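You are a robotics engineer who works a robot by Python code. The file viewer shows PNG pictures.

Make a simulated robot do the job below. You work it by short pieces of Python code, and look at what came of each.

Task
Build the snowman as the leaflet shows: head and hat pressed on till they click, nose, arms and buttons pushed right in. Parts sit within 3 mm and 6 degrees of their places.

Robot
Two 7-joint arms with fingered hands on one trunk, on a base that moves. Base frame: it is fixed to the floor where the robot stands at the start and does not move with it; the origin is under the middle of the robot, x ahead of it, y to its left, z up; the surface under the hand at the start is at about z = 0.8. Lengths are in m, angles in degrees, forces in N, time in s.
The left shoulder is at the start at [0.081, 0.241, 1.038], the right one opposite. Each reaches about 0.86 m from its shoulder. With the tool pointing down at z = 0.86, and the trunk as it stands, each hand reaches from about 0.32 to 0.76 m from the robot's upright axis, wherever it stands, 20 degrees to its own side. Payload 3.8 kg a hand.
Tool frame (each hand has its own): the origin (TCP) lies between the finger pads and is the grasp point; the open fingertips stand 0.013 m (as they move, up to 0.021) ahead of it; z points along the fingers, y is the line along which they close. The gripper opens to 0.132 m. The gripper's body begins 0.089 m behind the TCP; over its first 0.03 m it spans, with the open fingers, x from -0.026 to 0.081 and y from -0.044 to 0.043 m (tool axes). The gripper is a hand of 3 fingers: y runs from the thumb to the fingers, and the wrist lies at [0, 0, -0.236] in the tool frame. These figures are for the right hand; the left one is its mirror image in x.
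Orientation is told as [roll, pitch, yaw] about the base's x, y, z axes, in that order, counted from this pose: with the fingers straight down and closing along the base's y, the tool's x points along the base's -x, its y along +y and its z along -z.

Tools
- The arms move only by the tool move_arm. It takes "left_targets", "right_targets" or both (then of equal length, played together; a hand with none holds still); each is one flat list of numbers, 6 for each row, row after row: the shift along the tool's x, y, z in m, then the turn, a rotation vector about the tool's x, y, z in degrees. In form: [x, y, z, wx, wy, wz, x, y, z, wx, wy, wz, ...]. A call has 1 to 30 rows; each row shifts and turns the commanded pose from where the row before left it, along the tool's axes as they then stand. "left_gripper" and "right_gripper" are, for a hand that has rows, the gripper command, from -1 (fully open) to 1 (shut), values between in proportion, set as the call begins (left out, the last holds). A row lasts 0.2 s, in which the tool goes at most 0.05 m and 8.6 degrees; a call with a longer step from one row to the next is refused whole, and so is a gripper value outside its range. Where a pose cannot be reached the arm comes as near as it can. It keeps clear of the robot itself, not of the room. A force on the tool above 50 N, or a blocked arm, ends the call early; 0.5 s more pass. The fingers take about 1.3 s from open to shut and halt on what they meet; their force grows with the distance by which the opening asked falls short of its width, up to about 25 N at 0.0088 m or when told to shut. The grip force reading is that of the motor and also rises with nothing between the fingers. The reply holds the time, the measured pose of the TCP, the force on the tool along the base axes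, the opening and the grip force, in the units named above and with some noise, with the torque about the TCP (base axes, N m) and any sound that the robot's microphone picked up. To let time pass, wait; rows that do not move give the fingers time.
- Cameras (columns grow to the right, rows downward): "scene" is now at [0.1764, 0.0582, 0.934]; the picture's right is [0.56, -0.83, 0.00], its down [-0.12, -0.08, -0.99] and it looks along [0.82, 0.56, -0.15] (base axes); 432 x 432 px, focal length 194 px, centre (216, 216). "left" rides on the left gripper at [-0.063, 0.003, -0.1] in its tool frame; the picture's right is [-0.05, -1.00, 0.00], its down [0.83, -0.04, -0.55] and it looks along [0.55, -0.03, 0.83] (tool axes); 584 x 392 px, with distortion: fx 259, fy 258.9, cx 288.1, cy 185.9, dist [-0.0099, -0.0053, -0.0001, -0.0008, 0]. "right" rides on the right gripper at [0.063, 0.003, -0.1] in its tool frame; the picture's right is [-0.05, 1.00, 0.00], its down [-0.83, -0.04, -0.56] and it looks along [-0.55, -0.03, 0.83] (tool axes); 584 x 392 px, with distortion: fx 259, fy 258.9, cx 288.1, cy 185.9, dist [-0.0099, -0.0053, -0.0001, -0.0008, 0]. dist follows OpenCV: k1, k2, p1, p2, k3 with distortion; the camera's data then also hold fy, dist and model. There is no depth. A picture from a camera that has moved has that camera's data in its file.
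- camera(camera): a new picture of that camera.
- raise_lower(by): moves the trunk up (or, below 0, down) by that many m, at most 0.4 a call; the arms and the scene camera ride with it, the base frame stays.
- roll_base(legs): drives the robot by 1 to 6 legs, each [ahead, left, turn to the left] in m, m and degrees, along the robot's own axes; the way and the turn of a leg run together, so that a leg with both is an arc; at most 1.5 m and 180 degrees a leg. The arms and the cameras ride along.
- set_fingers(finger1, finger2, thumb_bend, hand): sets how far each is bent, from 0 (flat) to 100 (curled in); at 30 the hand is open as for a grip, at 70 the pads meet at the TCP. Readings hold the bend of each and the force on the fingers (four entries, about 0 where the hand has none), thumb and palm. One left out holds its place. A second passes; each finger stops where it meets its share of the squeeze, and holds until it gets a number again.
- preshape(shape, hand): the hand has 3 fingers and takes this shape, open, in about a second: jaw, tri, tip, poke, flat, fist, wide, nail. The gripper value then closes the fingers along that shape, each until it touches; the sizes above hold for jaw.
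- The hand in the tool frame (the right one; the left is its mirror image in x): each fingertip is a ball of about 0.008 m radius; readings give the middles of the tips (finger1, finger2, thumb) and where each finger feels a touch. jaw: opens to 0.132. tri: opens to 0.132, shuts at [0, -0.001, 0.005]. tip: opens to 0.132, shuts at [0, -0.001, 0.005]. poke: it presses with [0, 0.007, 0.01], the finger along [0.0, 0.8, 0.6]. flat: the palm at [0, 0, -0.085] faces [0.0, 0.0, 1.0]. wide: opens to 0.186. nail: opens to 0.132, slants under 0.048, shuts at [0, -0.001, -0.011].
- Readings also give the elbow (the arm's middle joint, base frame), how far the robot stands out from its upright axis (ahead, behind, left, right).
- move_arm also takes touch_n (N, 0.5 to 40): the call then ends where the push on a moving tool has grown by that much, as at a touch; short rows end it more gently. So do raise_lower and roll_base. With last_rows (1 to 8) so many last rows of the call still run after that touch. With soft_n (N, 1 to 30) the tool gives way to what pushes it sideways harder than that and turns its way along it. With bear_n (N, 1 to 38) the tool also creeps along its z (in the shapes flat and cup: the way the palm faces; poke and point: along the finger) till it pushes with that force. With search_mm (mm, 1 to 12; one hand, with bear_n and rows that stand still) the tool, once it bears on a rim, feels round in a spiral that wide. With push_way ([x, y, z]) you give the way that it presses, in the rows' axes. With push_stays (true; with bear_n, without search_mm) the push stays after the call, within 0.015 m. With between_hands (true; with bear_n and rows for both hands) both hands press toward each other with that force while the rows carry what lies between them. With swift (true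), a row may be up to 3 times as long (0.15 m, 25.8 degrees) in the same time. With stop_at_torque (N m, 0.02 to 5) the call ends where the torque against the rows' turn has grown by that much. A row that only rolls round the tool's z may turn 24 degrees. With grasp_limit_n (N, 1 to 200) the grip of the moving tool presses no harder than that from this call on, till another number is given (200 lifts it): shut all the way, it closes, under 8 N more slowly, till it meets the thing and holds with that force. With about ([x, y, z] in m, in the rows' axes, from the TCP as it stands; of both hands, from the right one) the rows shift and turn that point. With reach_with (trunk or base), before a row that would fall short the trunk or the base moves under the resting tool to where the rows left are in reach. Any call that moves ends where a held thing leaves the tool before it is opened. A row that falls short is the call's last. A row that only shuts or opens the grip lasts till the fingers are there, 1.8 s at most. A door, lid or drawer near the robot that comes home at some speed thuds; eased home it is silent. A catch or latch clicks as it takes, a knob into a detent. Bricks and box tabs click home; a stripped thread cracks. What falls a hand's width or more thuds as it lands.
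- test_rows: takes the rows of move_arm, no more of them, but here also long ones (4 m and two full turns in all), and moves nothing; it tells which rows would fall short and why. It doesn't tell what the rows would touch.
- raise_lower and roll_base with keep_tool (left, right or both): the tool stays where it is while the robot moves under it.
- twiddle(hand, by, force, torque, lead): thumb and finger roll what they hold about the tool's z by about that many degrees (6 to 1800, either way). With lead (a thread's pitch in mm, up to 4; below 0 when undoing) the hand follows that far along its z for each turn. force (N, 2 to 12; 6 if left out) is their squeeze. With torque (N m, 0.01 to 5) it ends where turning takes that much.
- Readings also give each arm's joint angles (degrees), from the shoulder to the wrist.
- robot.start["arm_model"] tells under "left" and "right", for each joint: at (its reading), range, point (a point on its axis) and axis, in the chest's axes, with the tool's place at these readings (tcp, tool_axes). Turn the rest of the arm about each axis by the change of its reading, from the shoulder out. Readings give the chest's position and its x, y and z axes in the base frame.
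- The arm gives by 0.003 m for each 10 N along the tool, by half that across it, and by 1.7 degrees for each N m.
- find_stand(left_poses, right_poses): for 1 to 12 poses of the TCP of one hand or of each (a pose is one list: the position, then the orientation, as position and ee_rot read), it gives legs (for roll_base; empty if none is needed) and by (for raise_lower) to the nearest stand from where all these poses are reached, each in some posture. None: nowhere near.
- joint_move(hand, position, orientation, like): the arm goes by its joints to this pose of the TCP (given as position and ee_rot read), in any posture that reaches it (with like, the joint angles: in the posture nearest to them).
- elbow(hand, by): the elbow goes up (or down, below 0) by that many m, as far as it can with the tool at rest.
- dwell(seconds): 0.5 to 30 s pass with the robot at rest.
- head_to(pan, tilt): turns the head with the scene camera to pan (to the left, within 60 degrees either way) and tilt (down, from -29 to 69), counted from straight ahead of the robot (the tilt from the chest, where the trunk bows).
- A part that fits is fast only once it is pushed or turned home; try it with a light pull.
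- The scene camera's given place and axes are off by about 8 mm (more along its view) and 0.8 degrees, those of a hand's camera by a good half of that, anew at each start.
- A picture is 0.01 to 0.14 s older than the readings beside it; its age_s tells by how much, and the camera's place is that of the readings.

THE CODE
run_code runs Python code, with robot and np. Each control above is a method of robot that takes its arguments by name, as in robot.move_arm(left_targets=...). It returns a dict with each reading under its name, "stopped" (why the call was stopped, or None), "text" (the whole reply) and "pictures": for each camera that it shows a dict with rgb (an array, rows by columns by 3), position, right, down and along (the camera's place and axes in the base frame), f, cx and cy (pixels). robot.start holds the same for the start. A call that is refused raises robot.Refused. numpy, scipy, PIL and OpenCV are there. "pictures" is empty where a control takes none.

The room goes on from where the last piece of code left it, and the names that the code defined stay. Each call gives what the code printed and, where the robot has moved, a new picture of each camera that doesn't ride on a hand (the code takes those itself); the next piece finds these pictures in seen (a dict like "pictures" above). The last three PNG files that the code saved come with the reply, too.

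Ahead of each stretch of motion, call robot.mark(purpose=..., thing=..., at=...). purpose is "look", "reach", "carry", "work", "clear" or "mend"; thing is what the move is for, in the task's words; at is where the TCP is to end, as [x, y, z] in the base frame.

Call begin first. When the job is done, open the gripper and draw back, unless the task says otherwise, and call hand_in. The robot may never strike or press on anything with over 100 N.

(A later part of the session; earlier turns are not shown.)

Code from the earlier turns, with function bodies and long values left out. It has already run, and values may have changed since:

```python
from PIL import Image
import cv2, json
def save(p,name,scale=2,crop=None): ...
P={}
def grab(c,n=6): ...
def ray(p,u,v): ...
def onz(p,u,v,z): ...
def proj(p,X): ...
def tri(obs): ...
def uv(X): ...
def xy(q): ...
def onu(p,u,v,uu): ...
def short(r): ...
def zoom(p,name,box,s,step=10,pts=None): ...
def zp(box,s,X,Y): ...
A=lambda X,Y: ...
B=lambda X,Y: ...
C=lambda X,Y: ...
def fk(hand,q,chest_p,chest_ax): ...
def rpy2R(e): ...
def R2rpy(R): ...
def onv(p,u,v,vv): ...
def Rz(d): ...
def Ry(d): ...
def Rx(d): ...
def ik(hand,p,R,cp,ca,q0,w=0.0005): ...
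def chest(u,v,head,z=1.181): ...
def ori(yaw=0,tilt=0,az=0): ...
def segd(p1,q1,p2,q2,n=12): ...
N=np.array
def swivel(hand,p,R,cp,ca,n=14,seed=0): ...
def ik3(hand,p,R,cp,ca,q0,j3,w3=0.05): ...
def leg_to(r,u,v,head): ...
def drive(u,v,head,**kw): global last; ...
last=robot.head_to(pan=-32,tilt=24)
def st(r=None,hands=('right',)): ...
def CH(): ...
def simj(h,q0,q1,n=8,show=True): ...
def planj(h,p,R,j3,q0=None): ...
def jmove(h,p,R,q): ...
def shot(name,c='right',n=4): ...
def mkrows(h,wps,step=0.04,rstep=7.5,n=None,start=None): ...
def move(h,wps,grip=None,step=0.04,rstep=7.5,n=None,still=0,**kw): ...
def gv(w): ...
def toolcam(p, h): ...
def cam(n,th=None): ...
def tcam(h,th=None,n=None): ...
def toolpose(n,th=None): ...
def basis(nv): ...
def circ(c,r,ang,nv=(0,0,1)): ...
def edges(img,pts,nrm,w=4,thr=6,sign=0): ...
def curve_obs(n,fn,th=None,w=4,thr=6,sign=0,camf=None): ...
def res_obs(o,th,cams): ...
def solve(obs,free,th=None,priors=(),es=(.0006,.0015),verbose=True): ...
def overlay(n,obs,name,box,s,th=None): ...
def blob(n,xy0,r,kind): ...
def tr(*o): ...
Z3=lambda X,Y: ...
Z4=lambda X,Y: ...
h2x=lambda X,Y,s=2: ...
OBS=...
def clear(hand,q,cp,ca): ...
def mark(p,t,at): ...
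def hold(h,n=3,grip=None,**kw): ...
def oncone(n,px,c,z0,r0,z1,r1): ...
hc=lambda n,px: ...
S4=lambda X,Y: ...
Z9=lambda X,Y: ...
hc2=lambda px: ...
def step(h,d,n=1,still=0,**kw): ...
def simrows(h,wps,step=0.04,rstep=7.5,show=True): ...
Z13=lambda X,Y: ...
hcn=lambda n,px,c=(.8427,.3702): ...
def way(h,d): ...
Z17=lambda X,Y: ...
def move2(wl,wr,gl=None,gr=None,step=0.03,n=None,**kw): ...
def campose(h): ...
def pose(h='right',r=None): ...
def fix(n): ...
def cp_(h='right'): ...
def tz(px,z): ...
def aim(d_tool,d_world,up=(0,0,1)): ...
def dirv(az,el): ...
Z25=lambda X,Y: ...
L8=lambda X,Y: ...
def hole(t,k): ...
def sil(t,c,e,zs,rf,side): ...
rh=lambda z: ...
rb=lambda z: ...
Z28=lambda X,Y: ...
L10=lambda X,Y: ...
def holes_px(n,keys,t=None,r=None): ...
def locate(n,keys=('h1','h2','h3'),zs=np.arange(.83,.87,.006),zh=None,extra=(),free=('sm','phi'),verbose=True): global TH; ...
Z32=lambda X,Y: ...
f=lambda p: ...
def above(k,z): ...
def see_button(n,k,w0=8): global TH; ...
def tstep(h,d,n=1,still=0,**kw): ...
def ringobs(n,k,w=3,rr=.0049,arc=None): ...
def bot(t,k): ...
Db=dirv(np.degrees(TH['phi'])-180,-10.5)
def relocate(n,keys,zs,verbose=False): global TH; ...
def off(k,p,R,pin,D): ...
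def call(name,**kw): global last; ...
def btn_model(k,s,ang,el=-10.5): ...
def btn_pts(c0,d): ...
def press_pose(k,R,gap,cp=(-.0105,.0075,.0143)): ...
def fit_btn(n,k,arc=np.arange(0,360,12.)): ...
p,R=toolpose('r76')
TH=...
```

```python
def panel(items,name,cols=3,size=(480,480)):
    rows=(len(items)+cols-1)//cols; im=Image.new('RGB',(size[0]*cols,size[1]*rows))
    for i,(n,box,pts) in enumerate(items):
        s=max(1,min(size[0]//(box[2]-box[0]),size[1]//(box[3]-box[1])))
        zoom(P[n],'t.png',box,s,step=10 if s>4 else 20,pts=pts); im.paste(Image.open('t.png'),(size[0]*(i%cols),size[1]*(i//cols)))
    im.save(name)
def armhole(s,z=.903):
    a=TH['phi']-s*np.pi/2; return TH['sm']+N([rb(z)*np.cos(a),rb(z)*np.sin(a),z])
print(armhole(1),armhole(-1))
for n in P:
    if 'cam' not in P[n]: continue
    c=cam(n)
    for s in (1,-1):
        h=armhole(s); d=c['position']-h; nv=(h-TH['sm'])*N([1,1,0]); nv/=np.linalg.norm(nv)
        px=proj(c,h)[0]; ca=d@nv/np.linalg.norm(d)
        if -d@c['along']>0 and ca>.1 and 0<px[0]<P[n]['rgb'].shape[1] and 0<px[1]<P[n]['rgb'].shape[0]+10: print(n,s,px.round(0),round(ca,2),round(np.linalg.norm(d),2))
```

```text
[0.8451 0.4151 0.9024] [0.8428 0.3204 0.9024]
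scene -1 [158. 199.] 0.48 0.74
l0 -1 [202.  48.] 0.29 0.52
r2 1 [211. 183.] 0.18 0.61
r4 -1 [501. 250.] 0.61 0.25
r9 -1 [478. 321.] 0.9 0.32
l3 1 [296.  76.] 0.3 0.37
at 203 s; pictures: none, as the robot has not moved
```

```python
it=[]
for n,s in [('r4',-1),('r9',-1),('l3',1),('r2',1),('l0',-1)]:
    px=proj(cam(n),armhole(s))[0]; x,y=px.round().astype(int); it.append((n,(x-30,y-30,x+30,y+30),[px]))
panel(it,'a.png')
save(P['r9'],'b.png',2); save(P['r13'],'c.png',2)
```

```text
at 203 s; pictures: a.png, b.png, c.png
```

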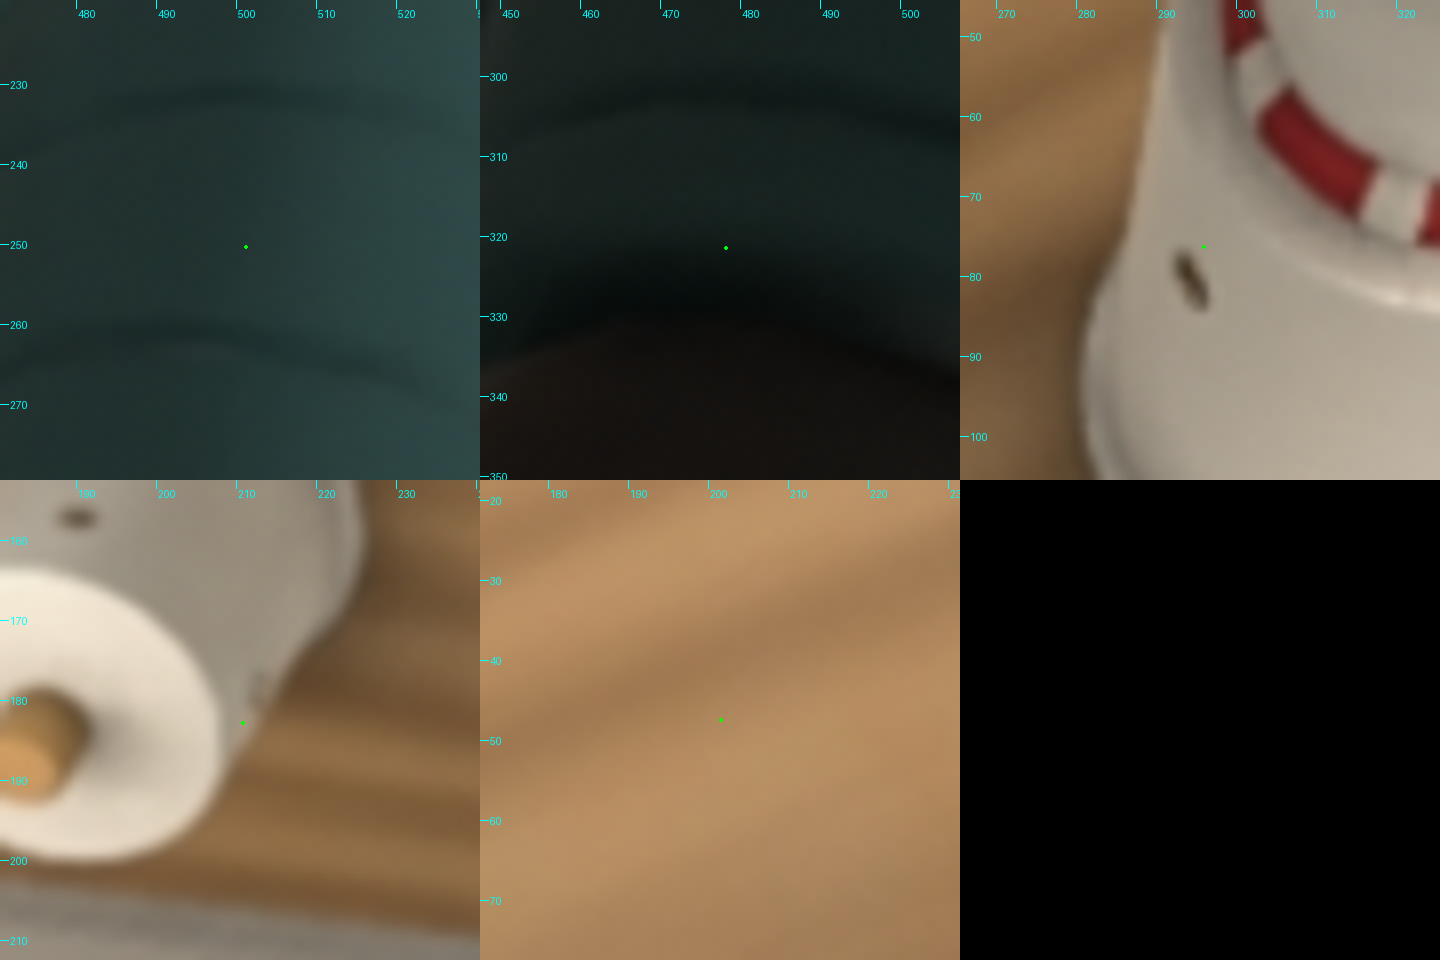

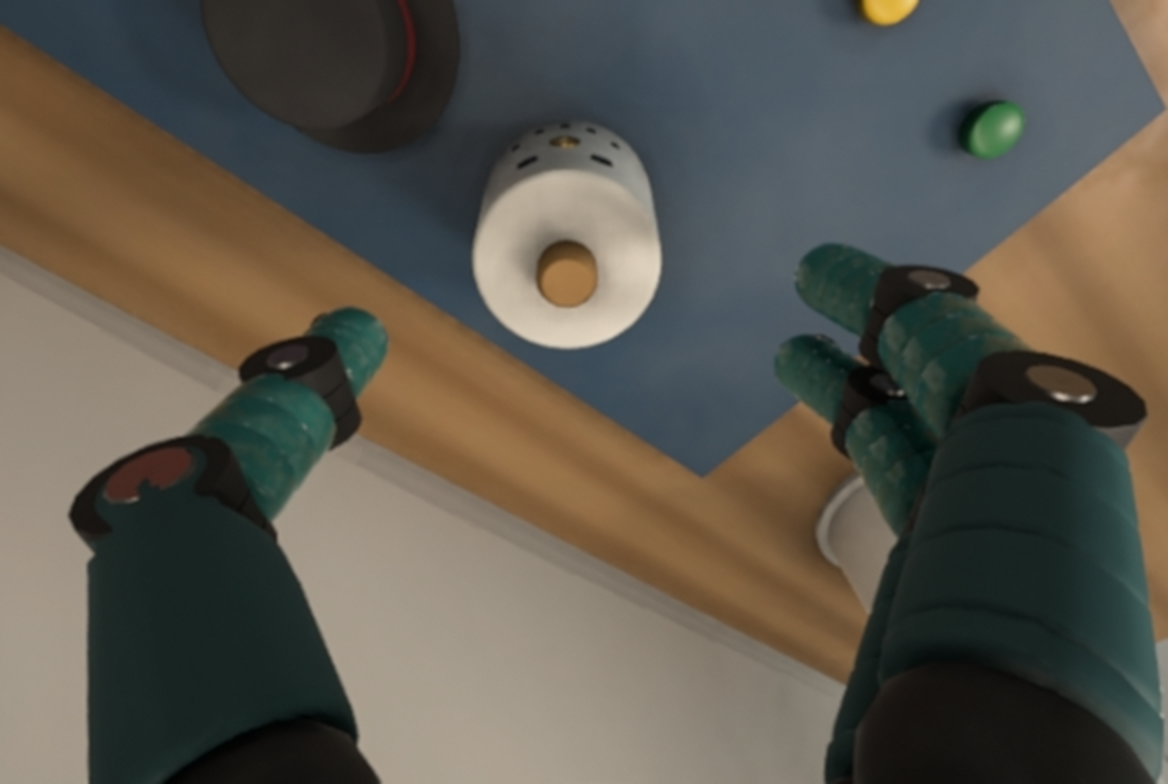

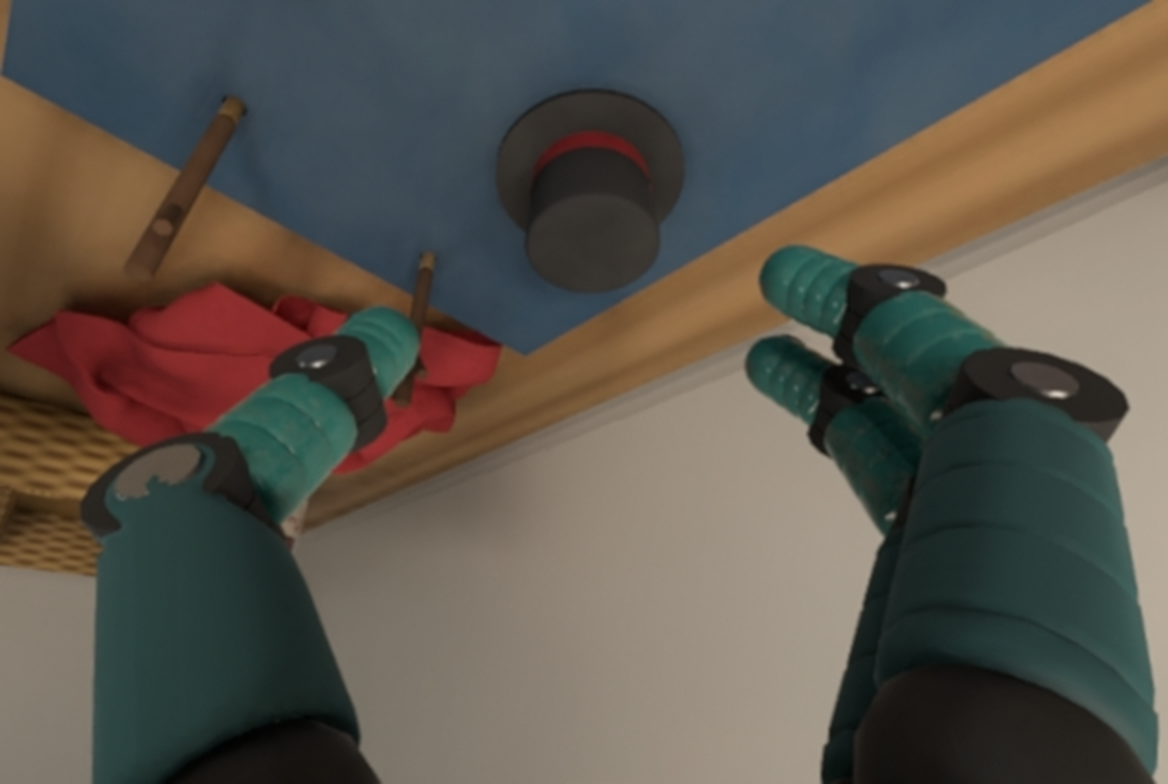

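```python
for n in P:
    if 'cam' not in P[n]: continue
    c=cam(n); X=N([.485,-.1,.93]); d=X-c['position']; px=proj(c,X)[0]
    if d@c['along']>0 and 0<px[0]<P[n]['rgb'].shape[1] and 0<px[1]<P[n]['rgb'].shape[0] and d@N([.87,0,-.49])>0: print(n,px.round(0),round(np.linalg.norm(d),2))
print(list(P.keys()))
for n,px in [('r58',(215,60)),('r73',(219.7,104)),('r74',(219.5,111))]:
    o,d=ray(cam(n),*px); t=(.8451-o[0])/d[0]; print(n,o+t*d)
import os; print([f for f in os.listdir('.') if f.endswith('.png')])
```

```text
scene [309. 199.] 0.32
s1 [122. 212.] 0.32
r0 [350. 158.] 0.38
s2 [119. 325.] 0.35
r1 [19. 59.] 0.64
['scene', 'left', 'right', 's1', 'r0', 'l0', 's2', 's3', 'r1', 'l1', 's4', 'r2', 'l2', 'r3', 'r4', 's5', 'r5', 'r6', 'r7', 's6', 's7', 'r8', 'r9', 's8', 'r10', 'r11', 's9', 's10', 's11', 'r12', 'r13', 's12', 'r14', 'r15', 's13', 's14', 'r16', 'r17', 'l3', 'r18', 'l4', 'r19', 'l5', 'r20', 'r21', 'r22', 'r23', 'l6', 's15', 'r24', 'l7', 's16', 'r25', 'l8', 'r26', 'l9', 'r27', 'r28', 'l10', 'l11', 'r29', 'l12', 'l13', 'r30', 'l14', 'r31', 'l15', 'l16', 'l17', 'r32', 'r33', 'r34', 'r35', 'r36', 'r37', 'r38', 'l18', 's17', 'r39', 'l19', 'r40', 'r41', 'r42', 'r43', 'r44', 'r45', 'r46', 'r47', 'r48', 'r49', 'r50', 'r51', 'r52', 'l20', 's18', 'r53', 'r54', 'r55', 'r56', 'r57', 's19', 'l21', 'r58', 'l22', 'r59', 'r60', 'r61', 'r62', 'r63', 'r64', 'r65', 'r66', 'r67', 'r68', 'r69', 'r70', 'r71', 'r72', 'r73', 'l23', 'r74', 'r75', 'r76']
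r58 [0.8451 0.4176 0.8944]
r73 [0.8451 0.4175 0.8936]
r74 [0.8451 0.4175 0.8926]
['t.png', 'a.png', 'c.png', 'scene.png', 'left.png', 'b.png', 'right.png']
at 203 s; pictures: none, as the robot has not moved
```

```python
save(P['s1'],'a.png',5,(20,110,240,320))
save(P['r0'],'b.png',5,(230,40,470,260))
it=[]
for n in ['r17','r19','r33','r54','r57']:
    px=proj(cam(n),armhole(-1,.8935))[0]; print(n,px); x,y=px.round().astype(int); y=min(y,362); it.append((n,(x-30,y-30,x+30,y+30),[px]))
panel(it,'c.png')
```

```text
r17 [314.6877 412.4365]
r19 [313.047 431.784]
r33 [236.0883 423.8751]
r54 [204.043 395.761]
r57 [192.9555 404.021 ]
at 203 s; pictures: b.png, t.png, c.png
```

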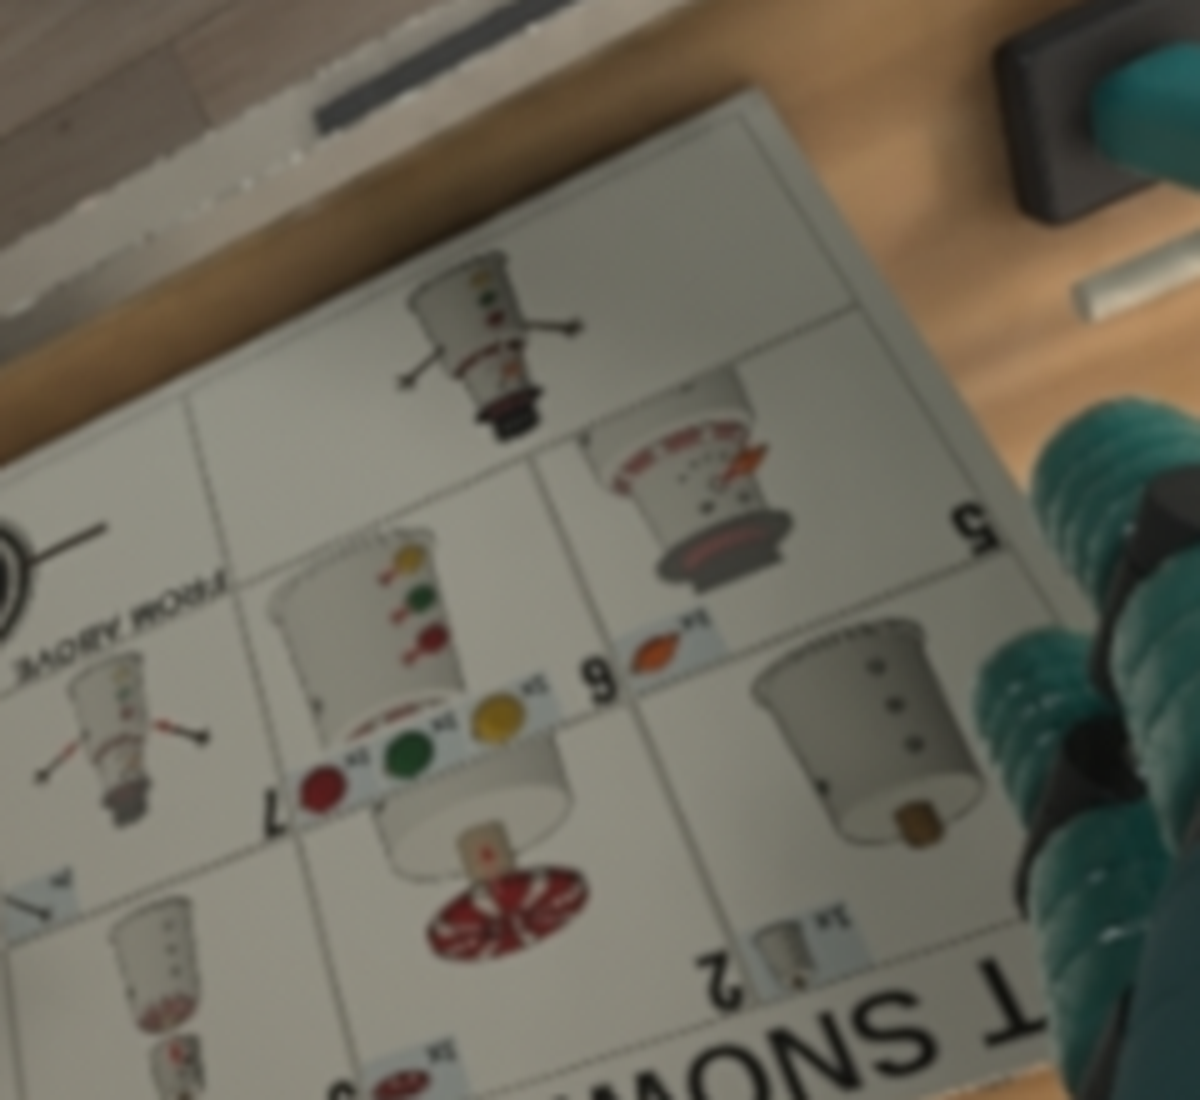

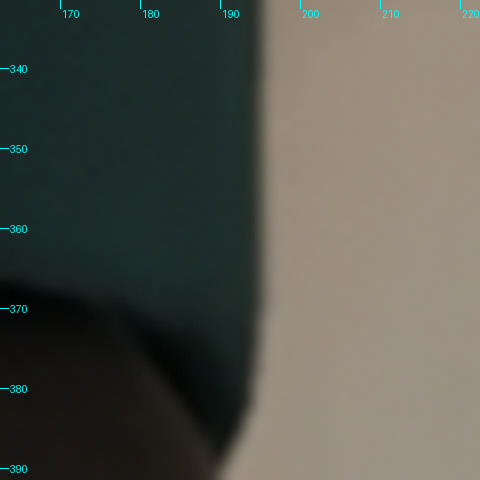

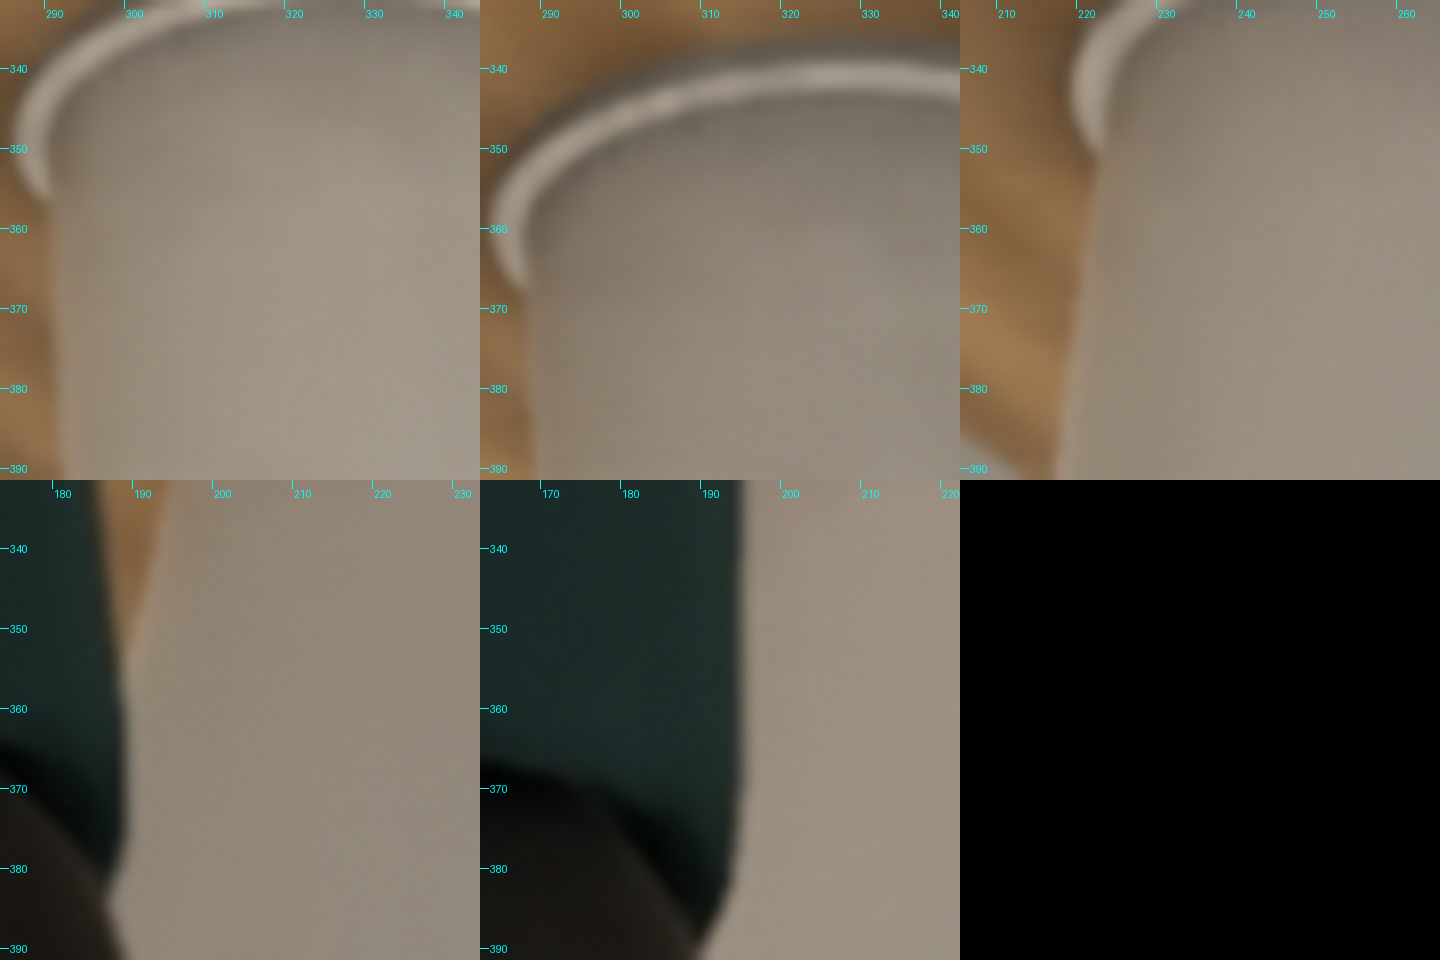

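```python
for n in ['s1','s2','s3']:
    print(n,P[n]['position'],P[n]['along'])
save(P['s2'],'a.png',3); save(P['s3'],'b.png',3); save(P['s1'],'c.png',3)
```

```text
s1 [ 0.1933 -0.0089  0.9401] [ 0.9924 -0.0866 -0.0876]
s2 [ 0.2119 -0.0086  1.1031] [ 0.9922 -0.0868 -0.0893]
s3 [0.2027 0.416  1.0679] [ 0.882   0.2116 -0.4211]
at 203 s; pictures: a.png, b.png, c.png
```

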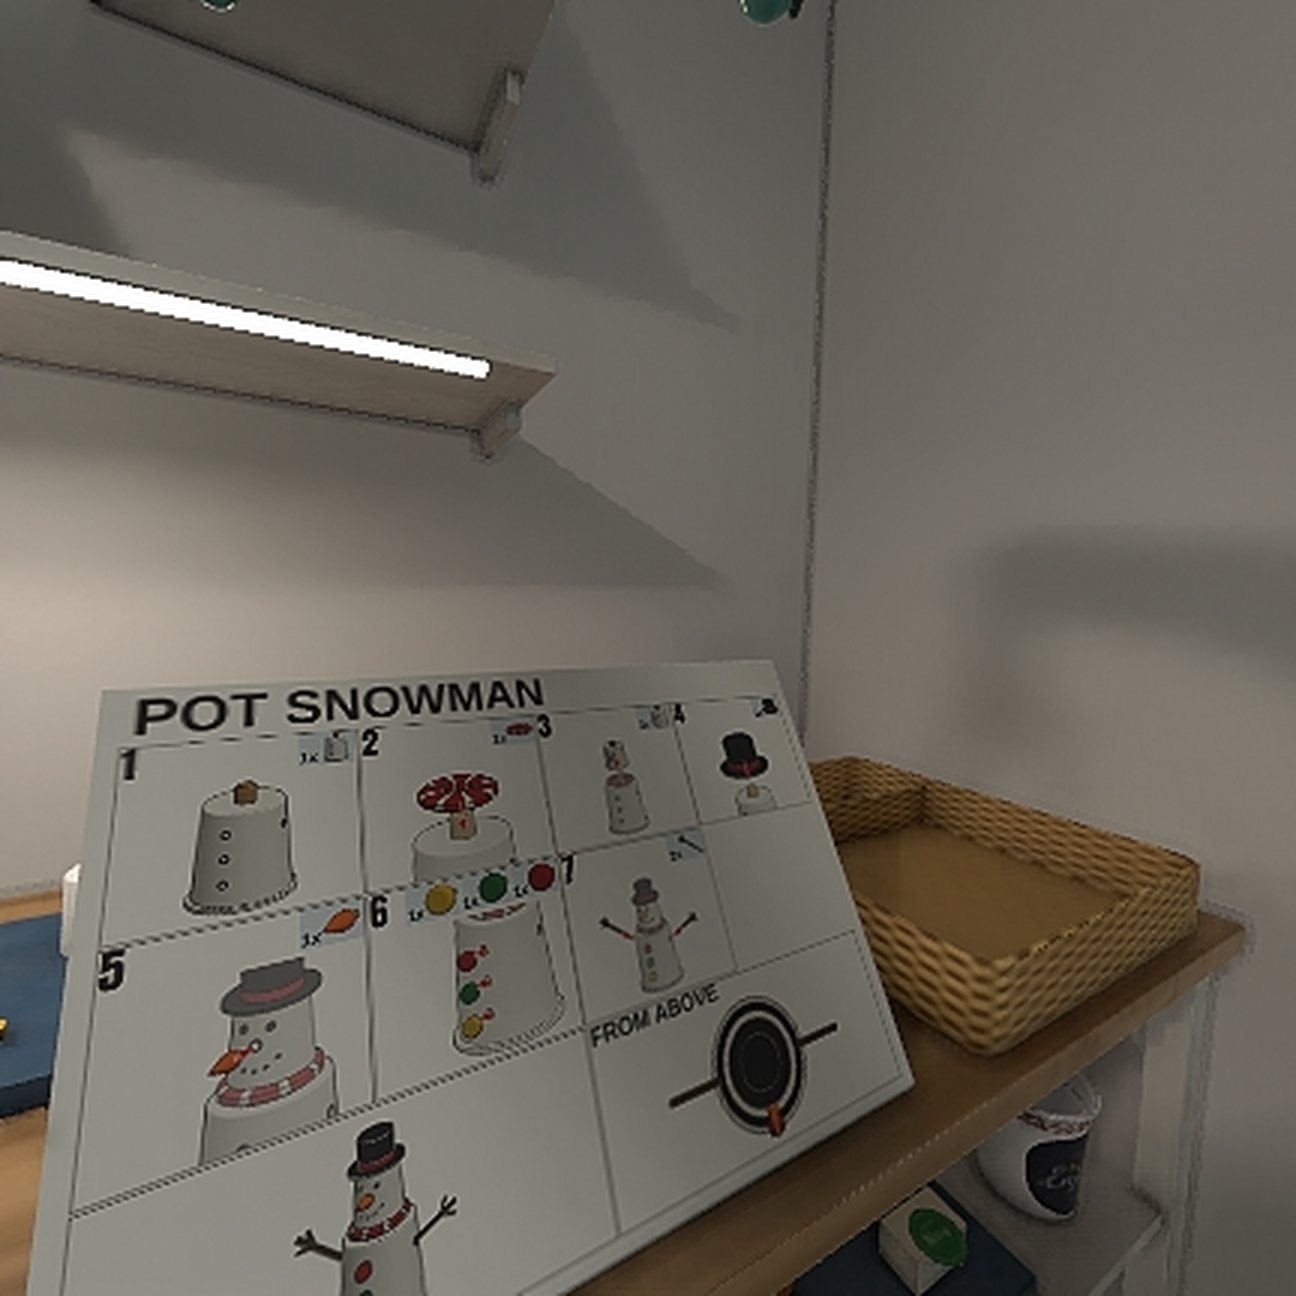

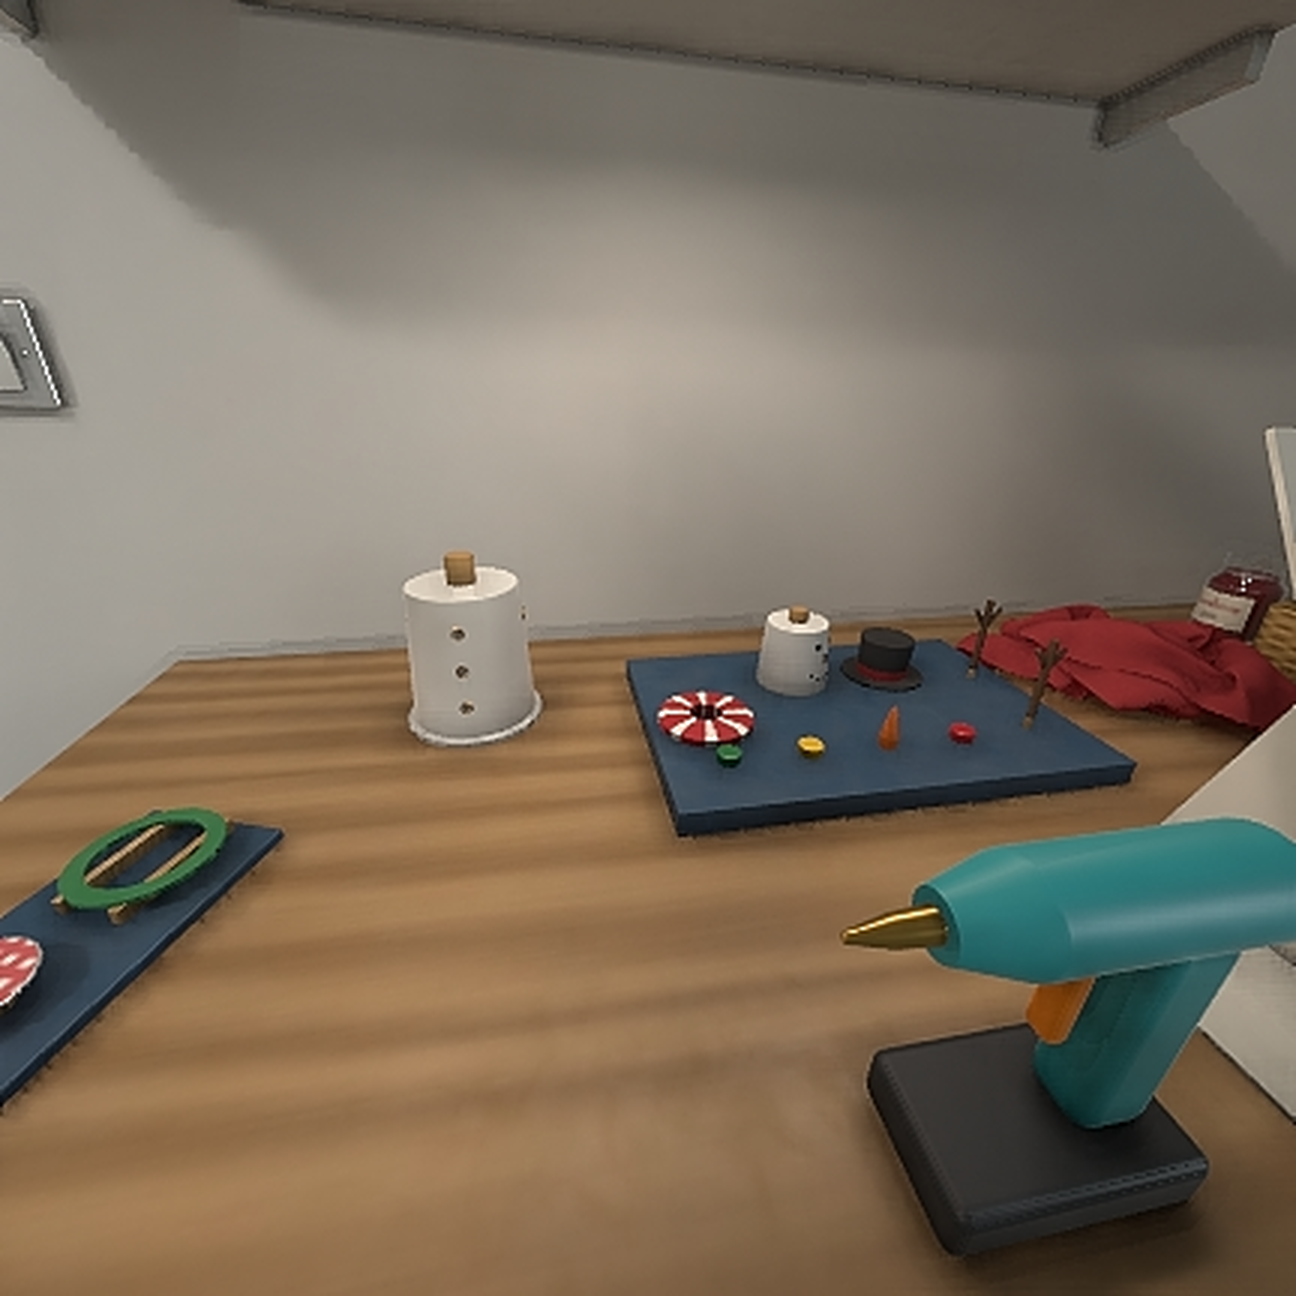

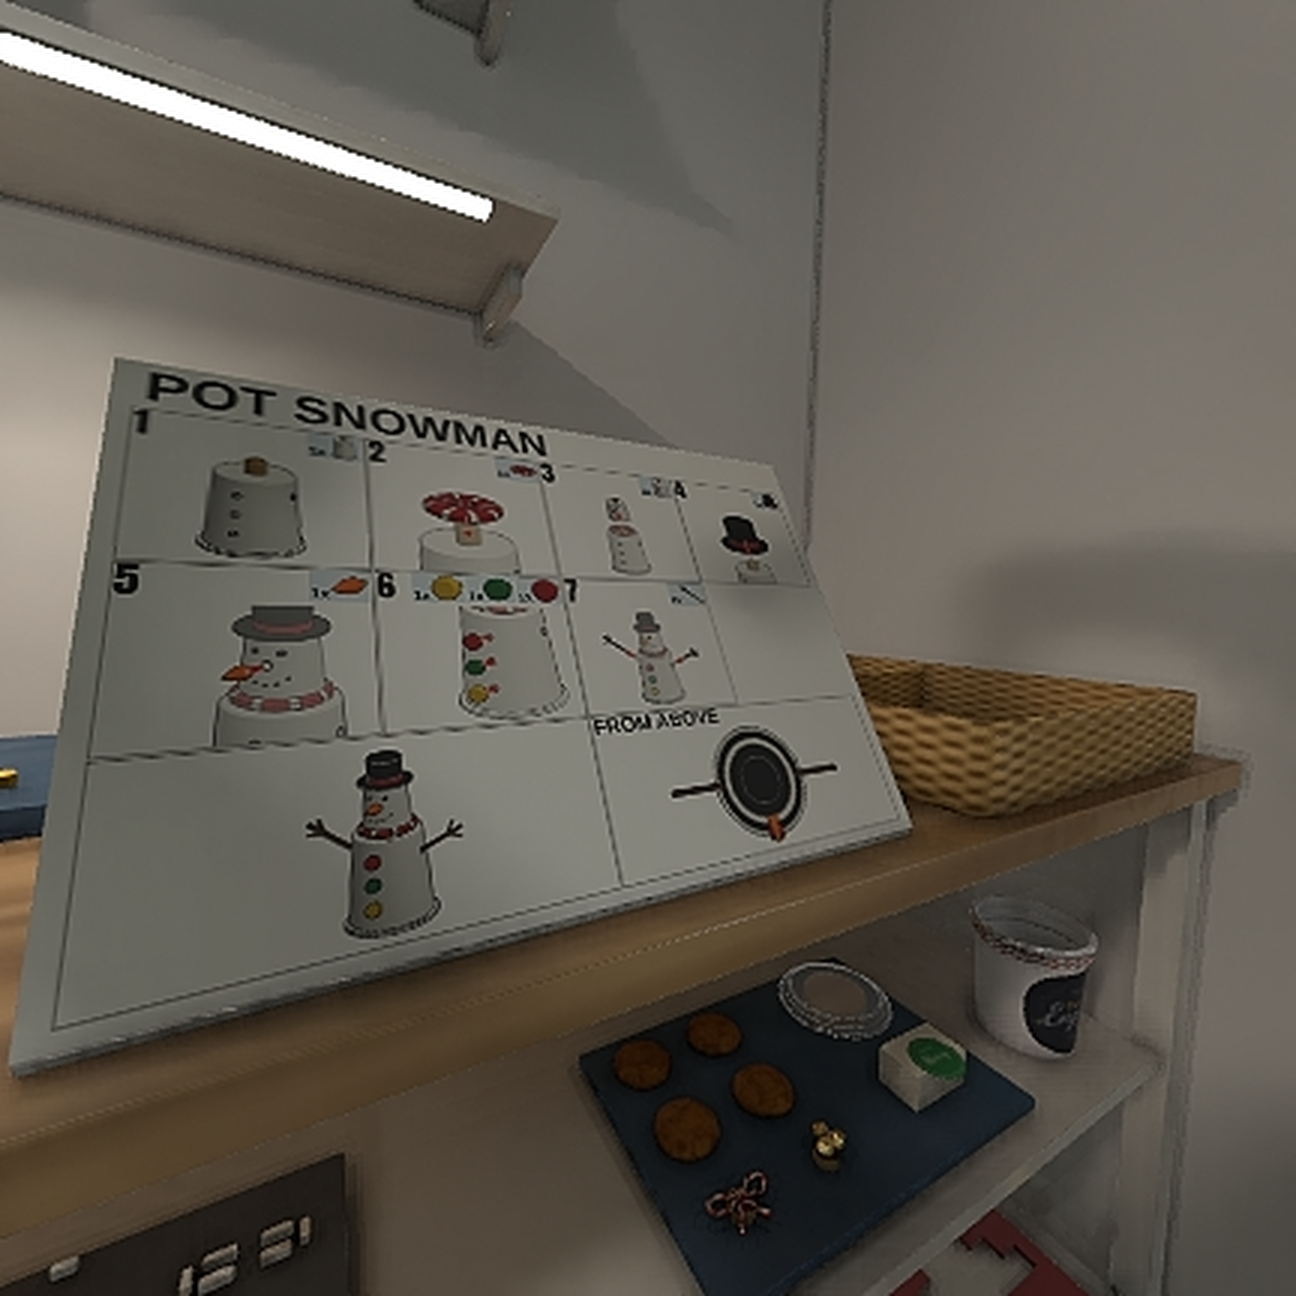

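```python
def rectify(n,vr,sr,res=.0002):
    c=cam(n); o=N([.41,0,.80]); up=N([.149,0,.266]); up/=np.linalg.norm(up)
    vs=np.arange(vr[0],vr[1],-res); ss=np.arange(sr[1],sr[0],-res)
    V,S=np.meshgrid(vs,ss); X=o+V[...,None]*N([0,1,0])+S[...,None]*up
    px=proj(c,X.reshape(-1,3)).reshape(*V.shape,2).astype(np.float32)
    return cv2.remap(P[n]['rgb'],px[...,0],px[...,1],cv2.INTER_CUBIC)
a=rectify('s1',(.02,-.46),(-.01,.32),.0004); Image.fromarray(np.clip(a*1.6,0,255).astype(np.uint8)).save('a.png')
a=rectify('s1',(-.05,-.19),(0,.13),.00013); Image.fromarray(np.clip(a*1.8,0,255).astype(np.uint8)).save('b.png')
a=rectify('s2',(-.22,-.44),(0,.21),.0002); Image.fromarray(np.clip(a*1.8,0,255).astype(np.uint8)).save('c.png')
print(TH['rim_r'])
```

```text
0.05220270078396946
at 203 s; pictures: a.png, b.png, c.png
```

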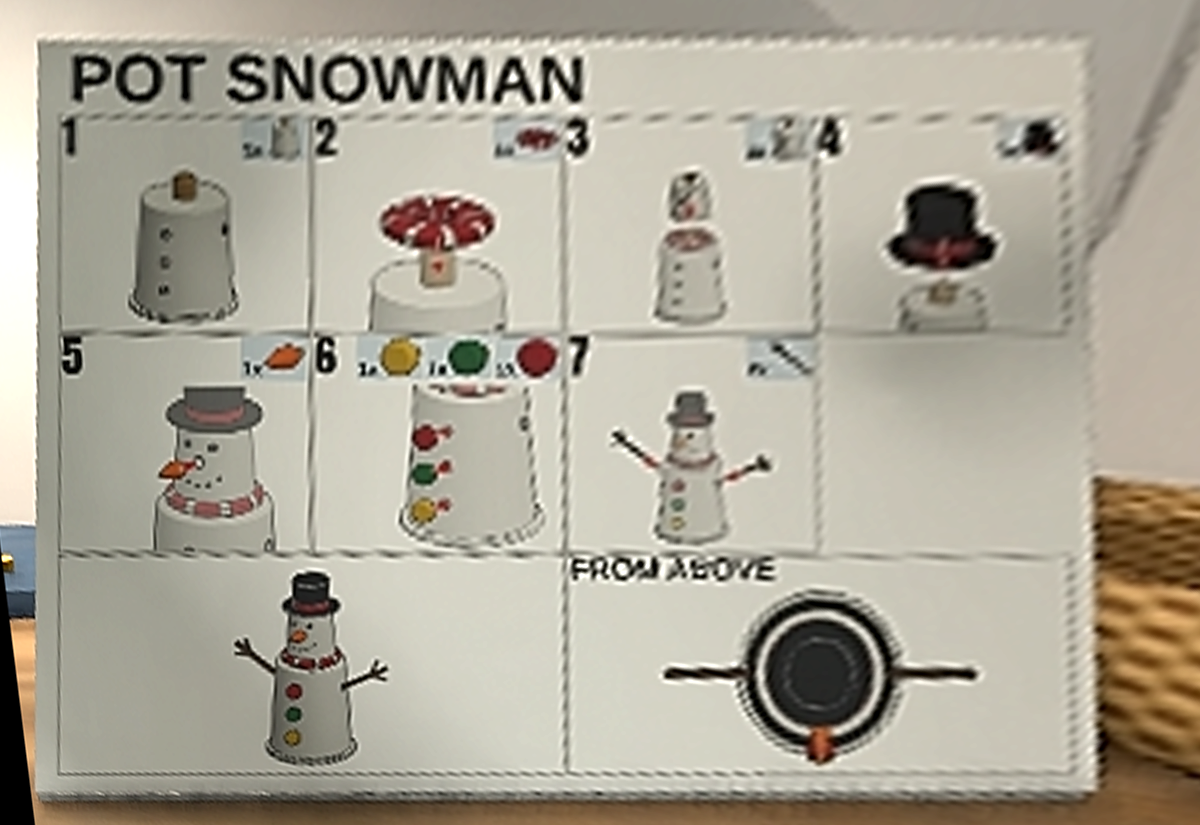

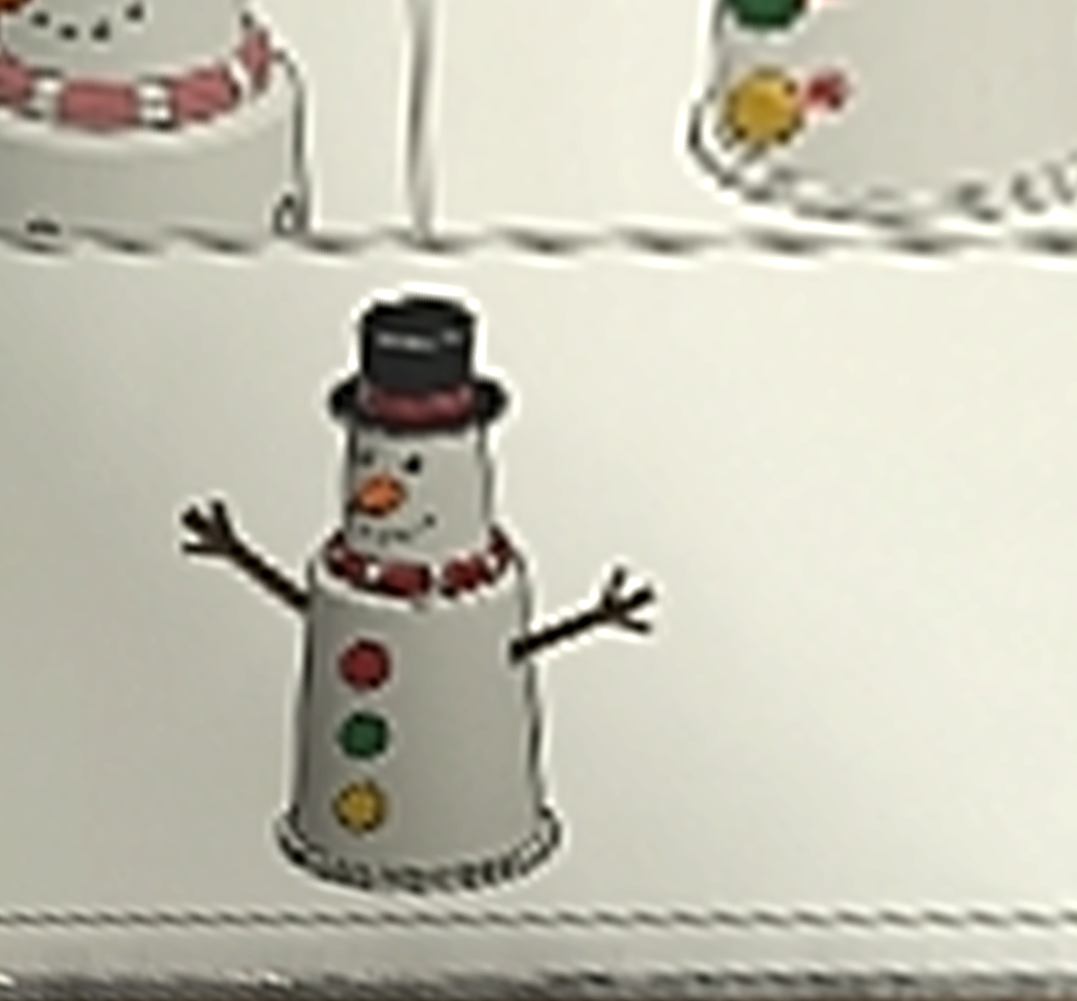

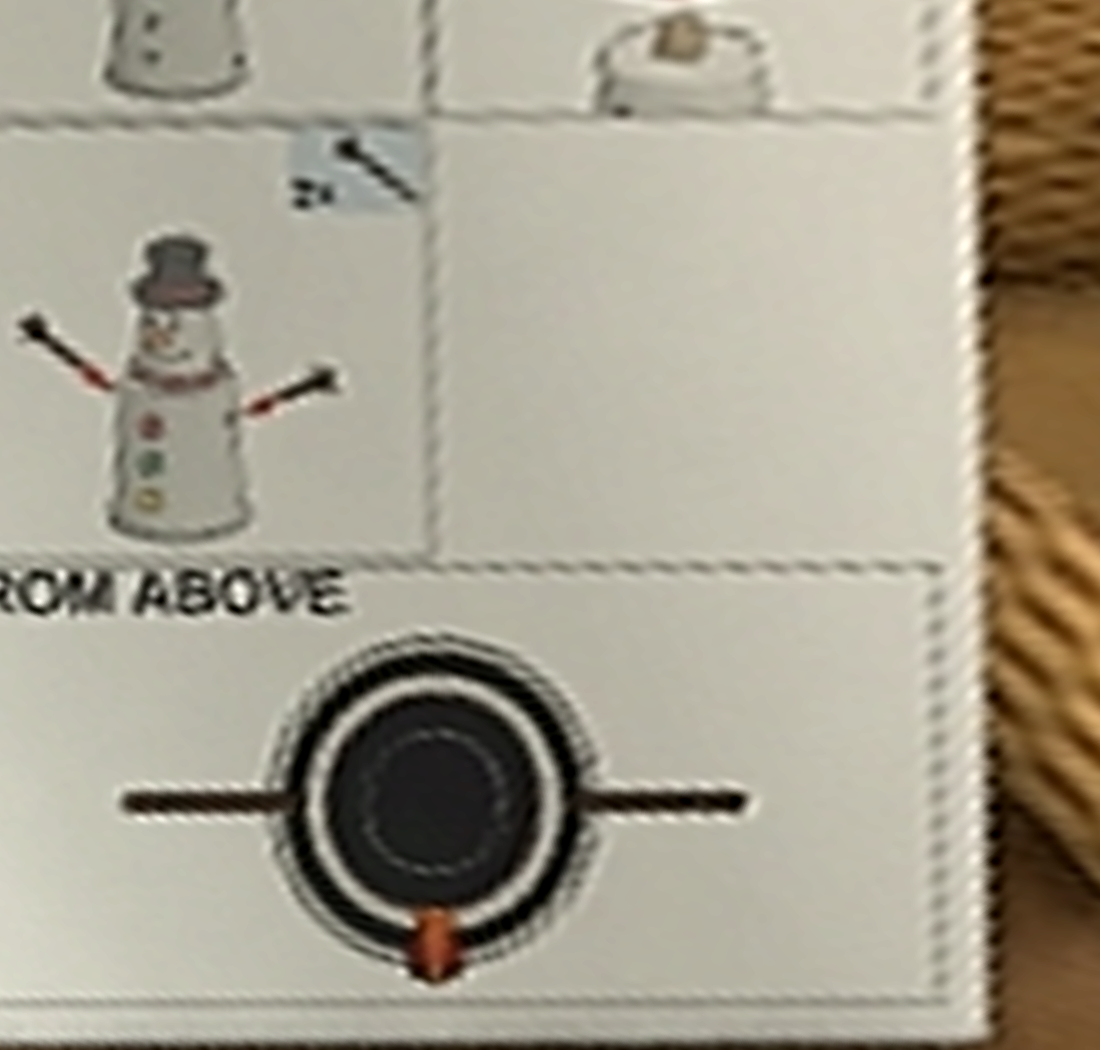

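```python
print(OBS)
for h in ('right','left'):
    q=N(last[h+'_joint angles'],float); p,R,pts,ax=fk(h,q,*CH()); print(h,q,uv(pts).round(3))
print([ (j['range']) for j in robot.start['arm_model']['right']['joints']] if 'joints' in robot.start['arm_model']['right'] else robot.start['arm_model']['right'])
```

```text
{'leafTop': (array([0.559, 0.006, 1.066]), array([ 0.559, -0.42 ,  1.066]), 0.005), 'leafSide': (array([0.559, 0.006, 1.066]), array([0.41 , 0.006, 0.8  ]), 0.005), 'gun': (array([0.46 , 0.21 , 0.934]), array([0.458, 0.04 , 0.934]), 0.026), 'shelf': (array([0.785, 0.66 , 1.355]), array([ 0.785, -0.31 ,  1.355]), 0.012)}
right [  92.8   34.6 -125.7  108.8    6.8 -100.  -125.4] [[0.25  0.274 1.179]
 [0.285 0.218 1.197]
 [0.382 0.212 1.198]
 [0.608 0.215 1.176]
 [0.61  0.274 1.096]
 [0.554 0.392 0.941]
 [0.608 0.389 0.931]]
left [105.4  13.3 -84.8  56.9 -94.7  44.6 -65.8] [[0.176 0.614 1.179]
 [0.186 0.679 1.201]
 [0.282 0.685 1.211]
 [0.508 0.672 1.229]
 [0.59  0.615 1.224]
 [0.715 0.458 1.199]
 [0.745 0.438 1.158]]
{'at': [149.87, 38.18, -59.16, 83.93, 123.29, -115.16, 2.26], 'range': [[-66.0, 170.0], [-23.0, 147.0], [-147.0, 147.0], [2.0, 144.0], [-164.0, 164.0], [-115.0, 115.0], [-172.0, 172.0]], 'point': [[0.02, -0.1739, 0.0], [0.0302, -0.2317, 0.0363], [0.0756, -0.2417, 0.1212], [0.1728, -0.2378, 0.327], [0.1648, -0.1576, 0.3857], [0.1167, 0.0254, 0.4574], [0.1435, 0.0254, 0.4093]], 'axis': [[0.0, -0.9553, 0.2955], [0.8649, -0.1483, -0.4796], [0.4687, -0.1035, 0.8773], [-0.8348, -0.3768, 0.4015], [-0.2378, 0.9044, 0.3544], [0.8733, 0.0393, 0.4856], [0.4859, 0.0001, -0.874]], 'slides': [False, False, False, False, False, False, False], 'tcp': [0.2316, 0.0254, 0.2508], 'tool_axes': [[-0.874, 0.0, -0.4859], [0.0, 1.0, 0.0001], [0.4859, 0.0001, -0.874]]}
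at 203 s; pictures: none, as the robot has not moved
```

```python
c=tcam('right')
def onx(c,px,x):
    o,d=ray(c,*px); return o+d*(x-o[0])/d[0]
for nm,px,x in [('f1 dip',(391,137),.0215),('f1 pip',(469,179),.0225),('th dip',(214,172),.0095),('th pip',(128,218),.0105),('f2 dip',(379,187),-.0025),('f1 base',(515,392),.024),('th base',(80,395),.012)]:
    print(nm,onx(c,px,x))
print(P['r76']['tips'])
# closed (r61)
for nm,px,x in [('f1 dip',(360,136),.0215),('f1 pip',(434,176),.0225),('th dip',(238,170),.0095),('th pip',(154,212),.0105)]:
    print('closed',nm,onx(c,px,x))
c=tcam('left'); print([onx(c,px,x) for px,x in [((154,133),-.0215),((52,187),-.0225),((391,178),-.0095),((492,238),-.0105)]])
p,R=toolpose('l23'); print(p,R)
shot('s20','scene'); save(P['s20'],'a.png',7,(110,40,240,270))
save(P['l22'],'b.png',4,(260,230,480,392))
```

```text
f1 dip [ 0.0215  0.0375 -0.0143]
f1 pip [ 0.0225  0.0475 -0.0456]
th dip [ 0.0095 -0.0303 -0.0135]
th pip [ 0.0105 -0.0503 -0.0416]
f2 dip [-0.0025  0.0375 -0.0113]
f1 base [ 0.024   0.0258 -0.0919]
th base [ 0.012  -0.0338 -0.0875]
[[0.0118, 0.0221, 0.0044], [-0.0119, 0.0208, 0.0052], [-0.0001, -0.0208, 0.0038]]
closed f1 dip [ 0.0215  0.0268 -0.0122]
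closed f1 pip [ 0.0225  0.0393 -0.0434]
closed th dip [ 0.0095 -0.0208 -0.0127]
closed th pip [ 0.0105 -0.0431 -0.0391]
[array([-0.0215,  0.0412, -0.0144]), array([-0.0225,  0.0486, -0.0468]), array([-0.0095, -0.0372, -0.0166]), array([-0.0105, -0.0532, -0.0453])]
[0.8437 0.3719 1.0229] [[-0.6115  0.5722  0.5464]
 [ 0.4403  0.8199 -0.366 ]
 [-0.6574  0.0169 -0.7534]]
at 203 s; pictures: a.png, b.png
```

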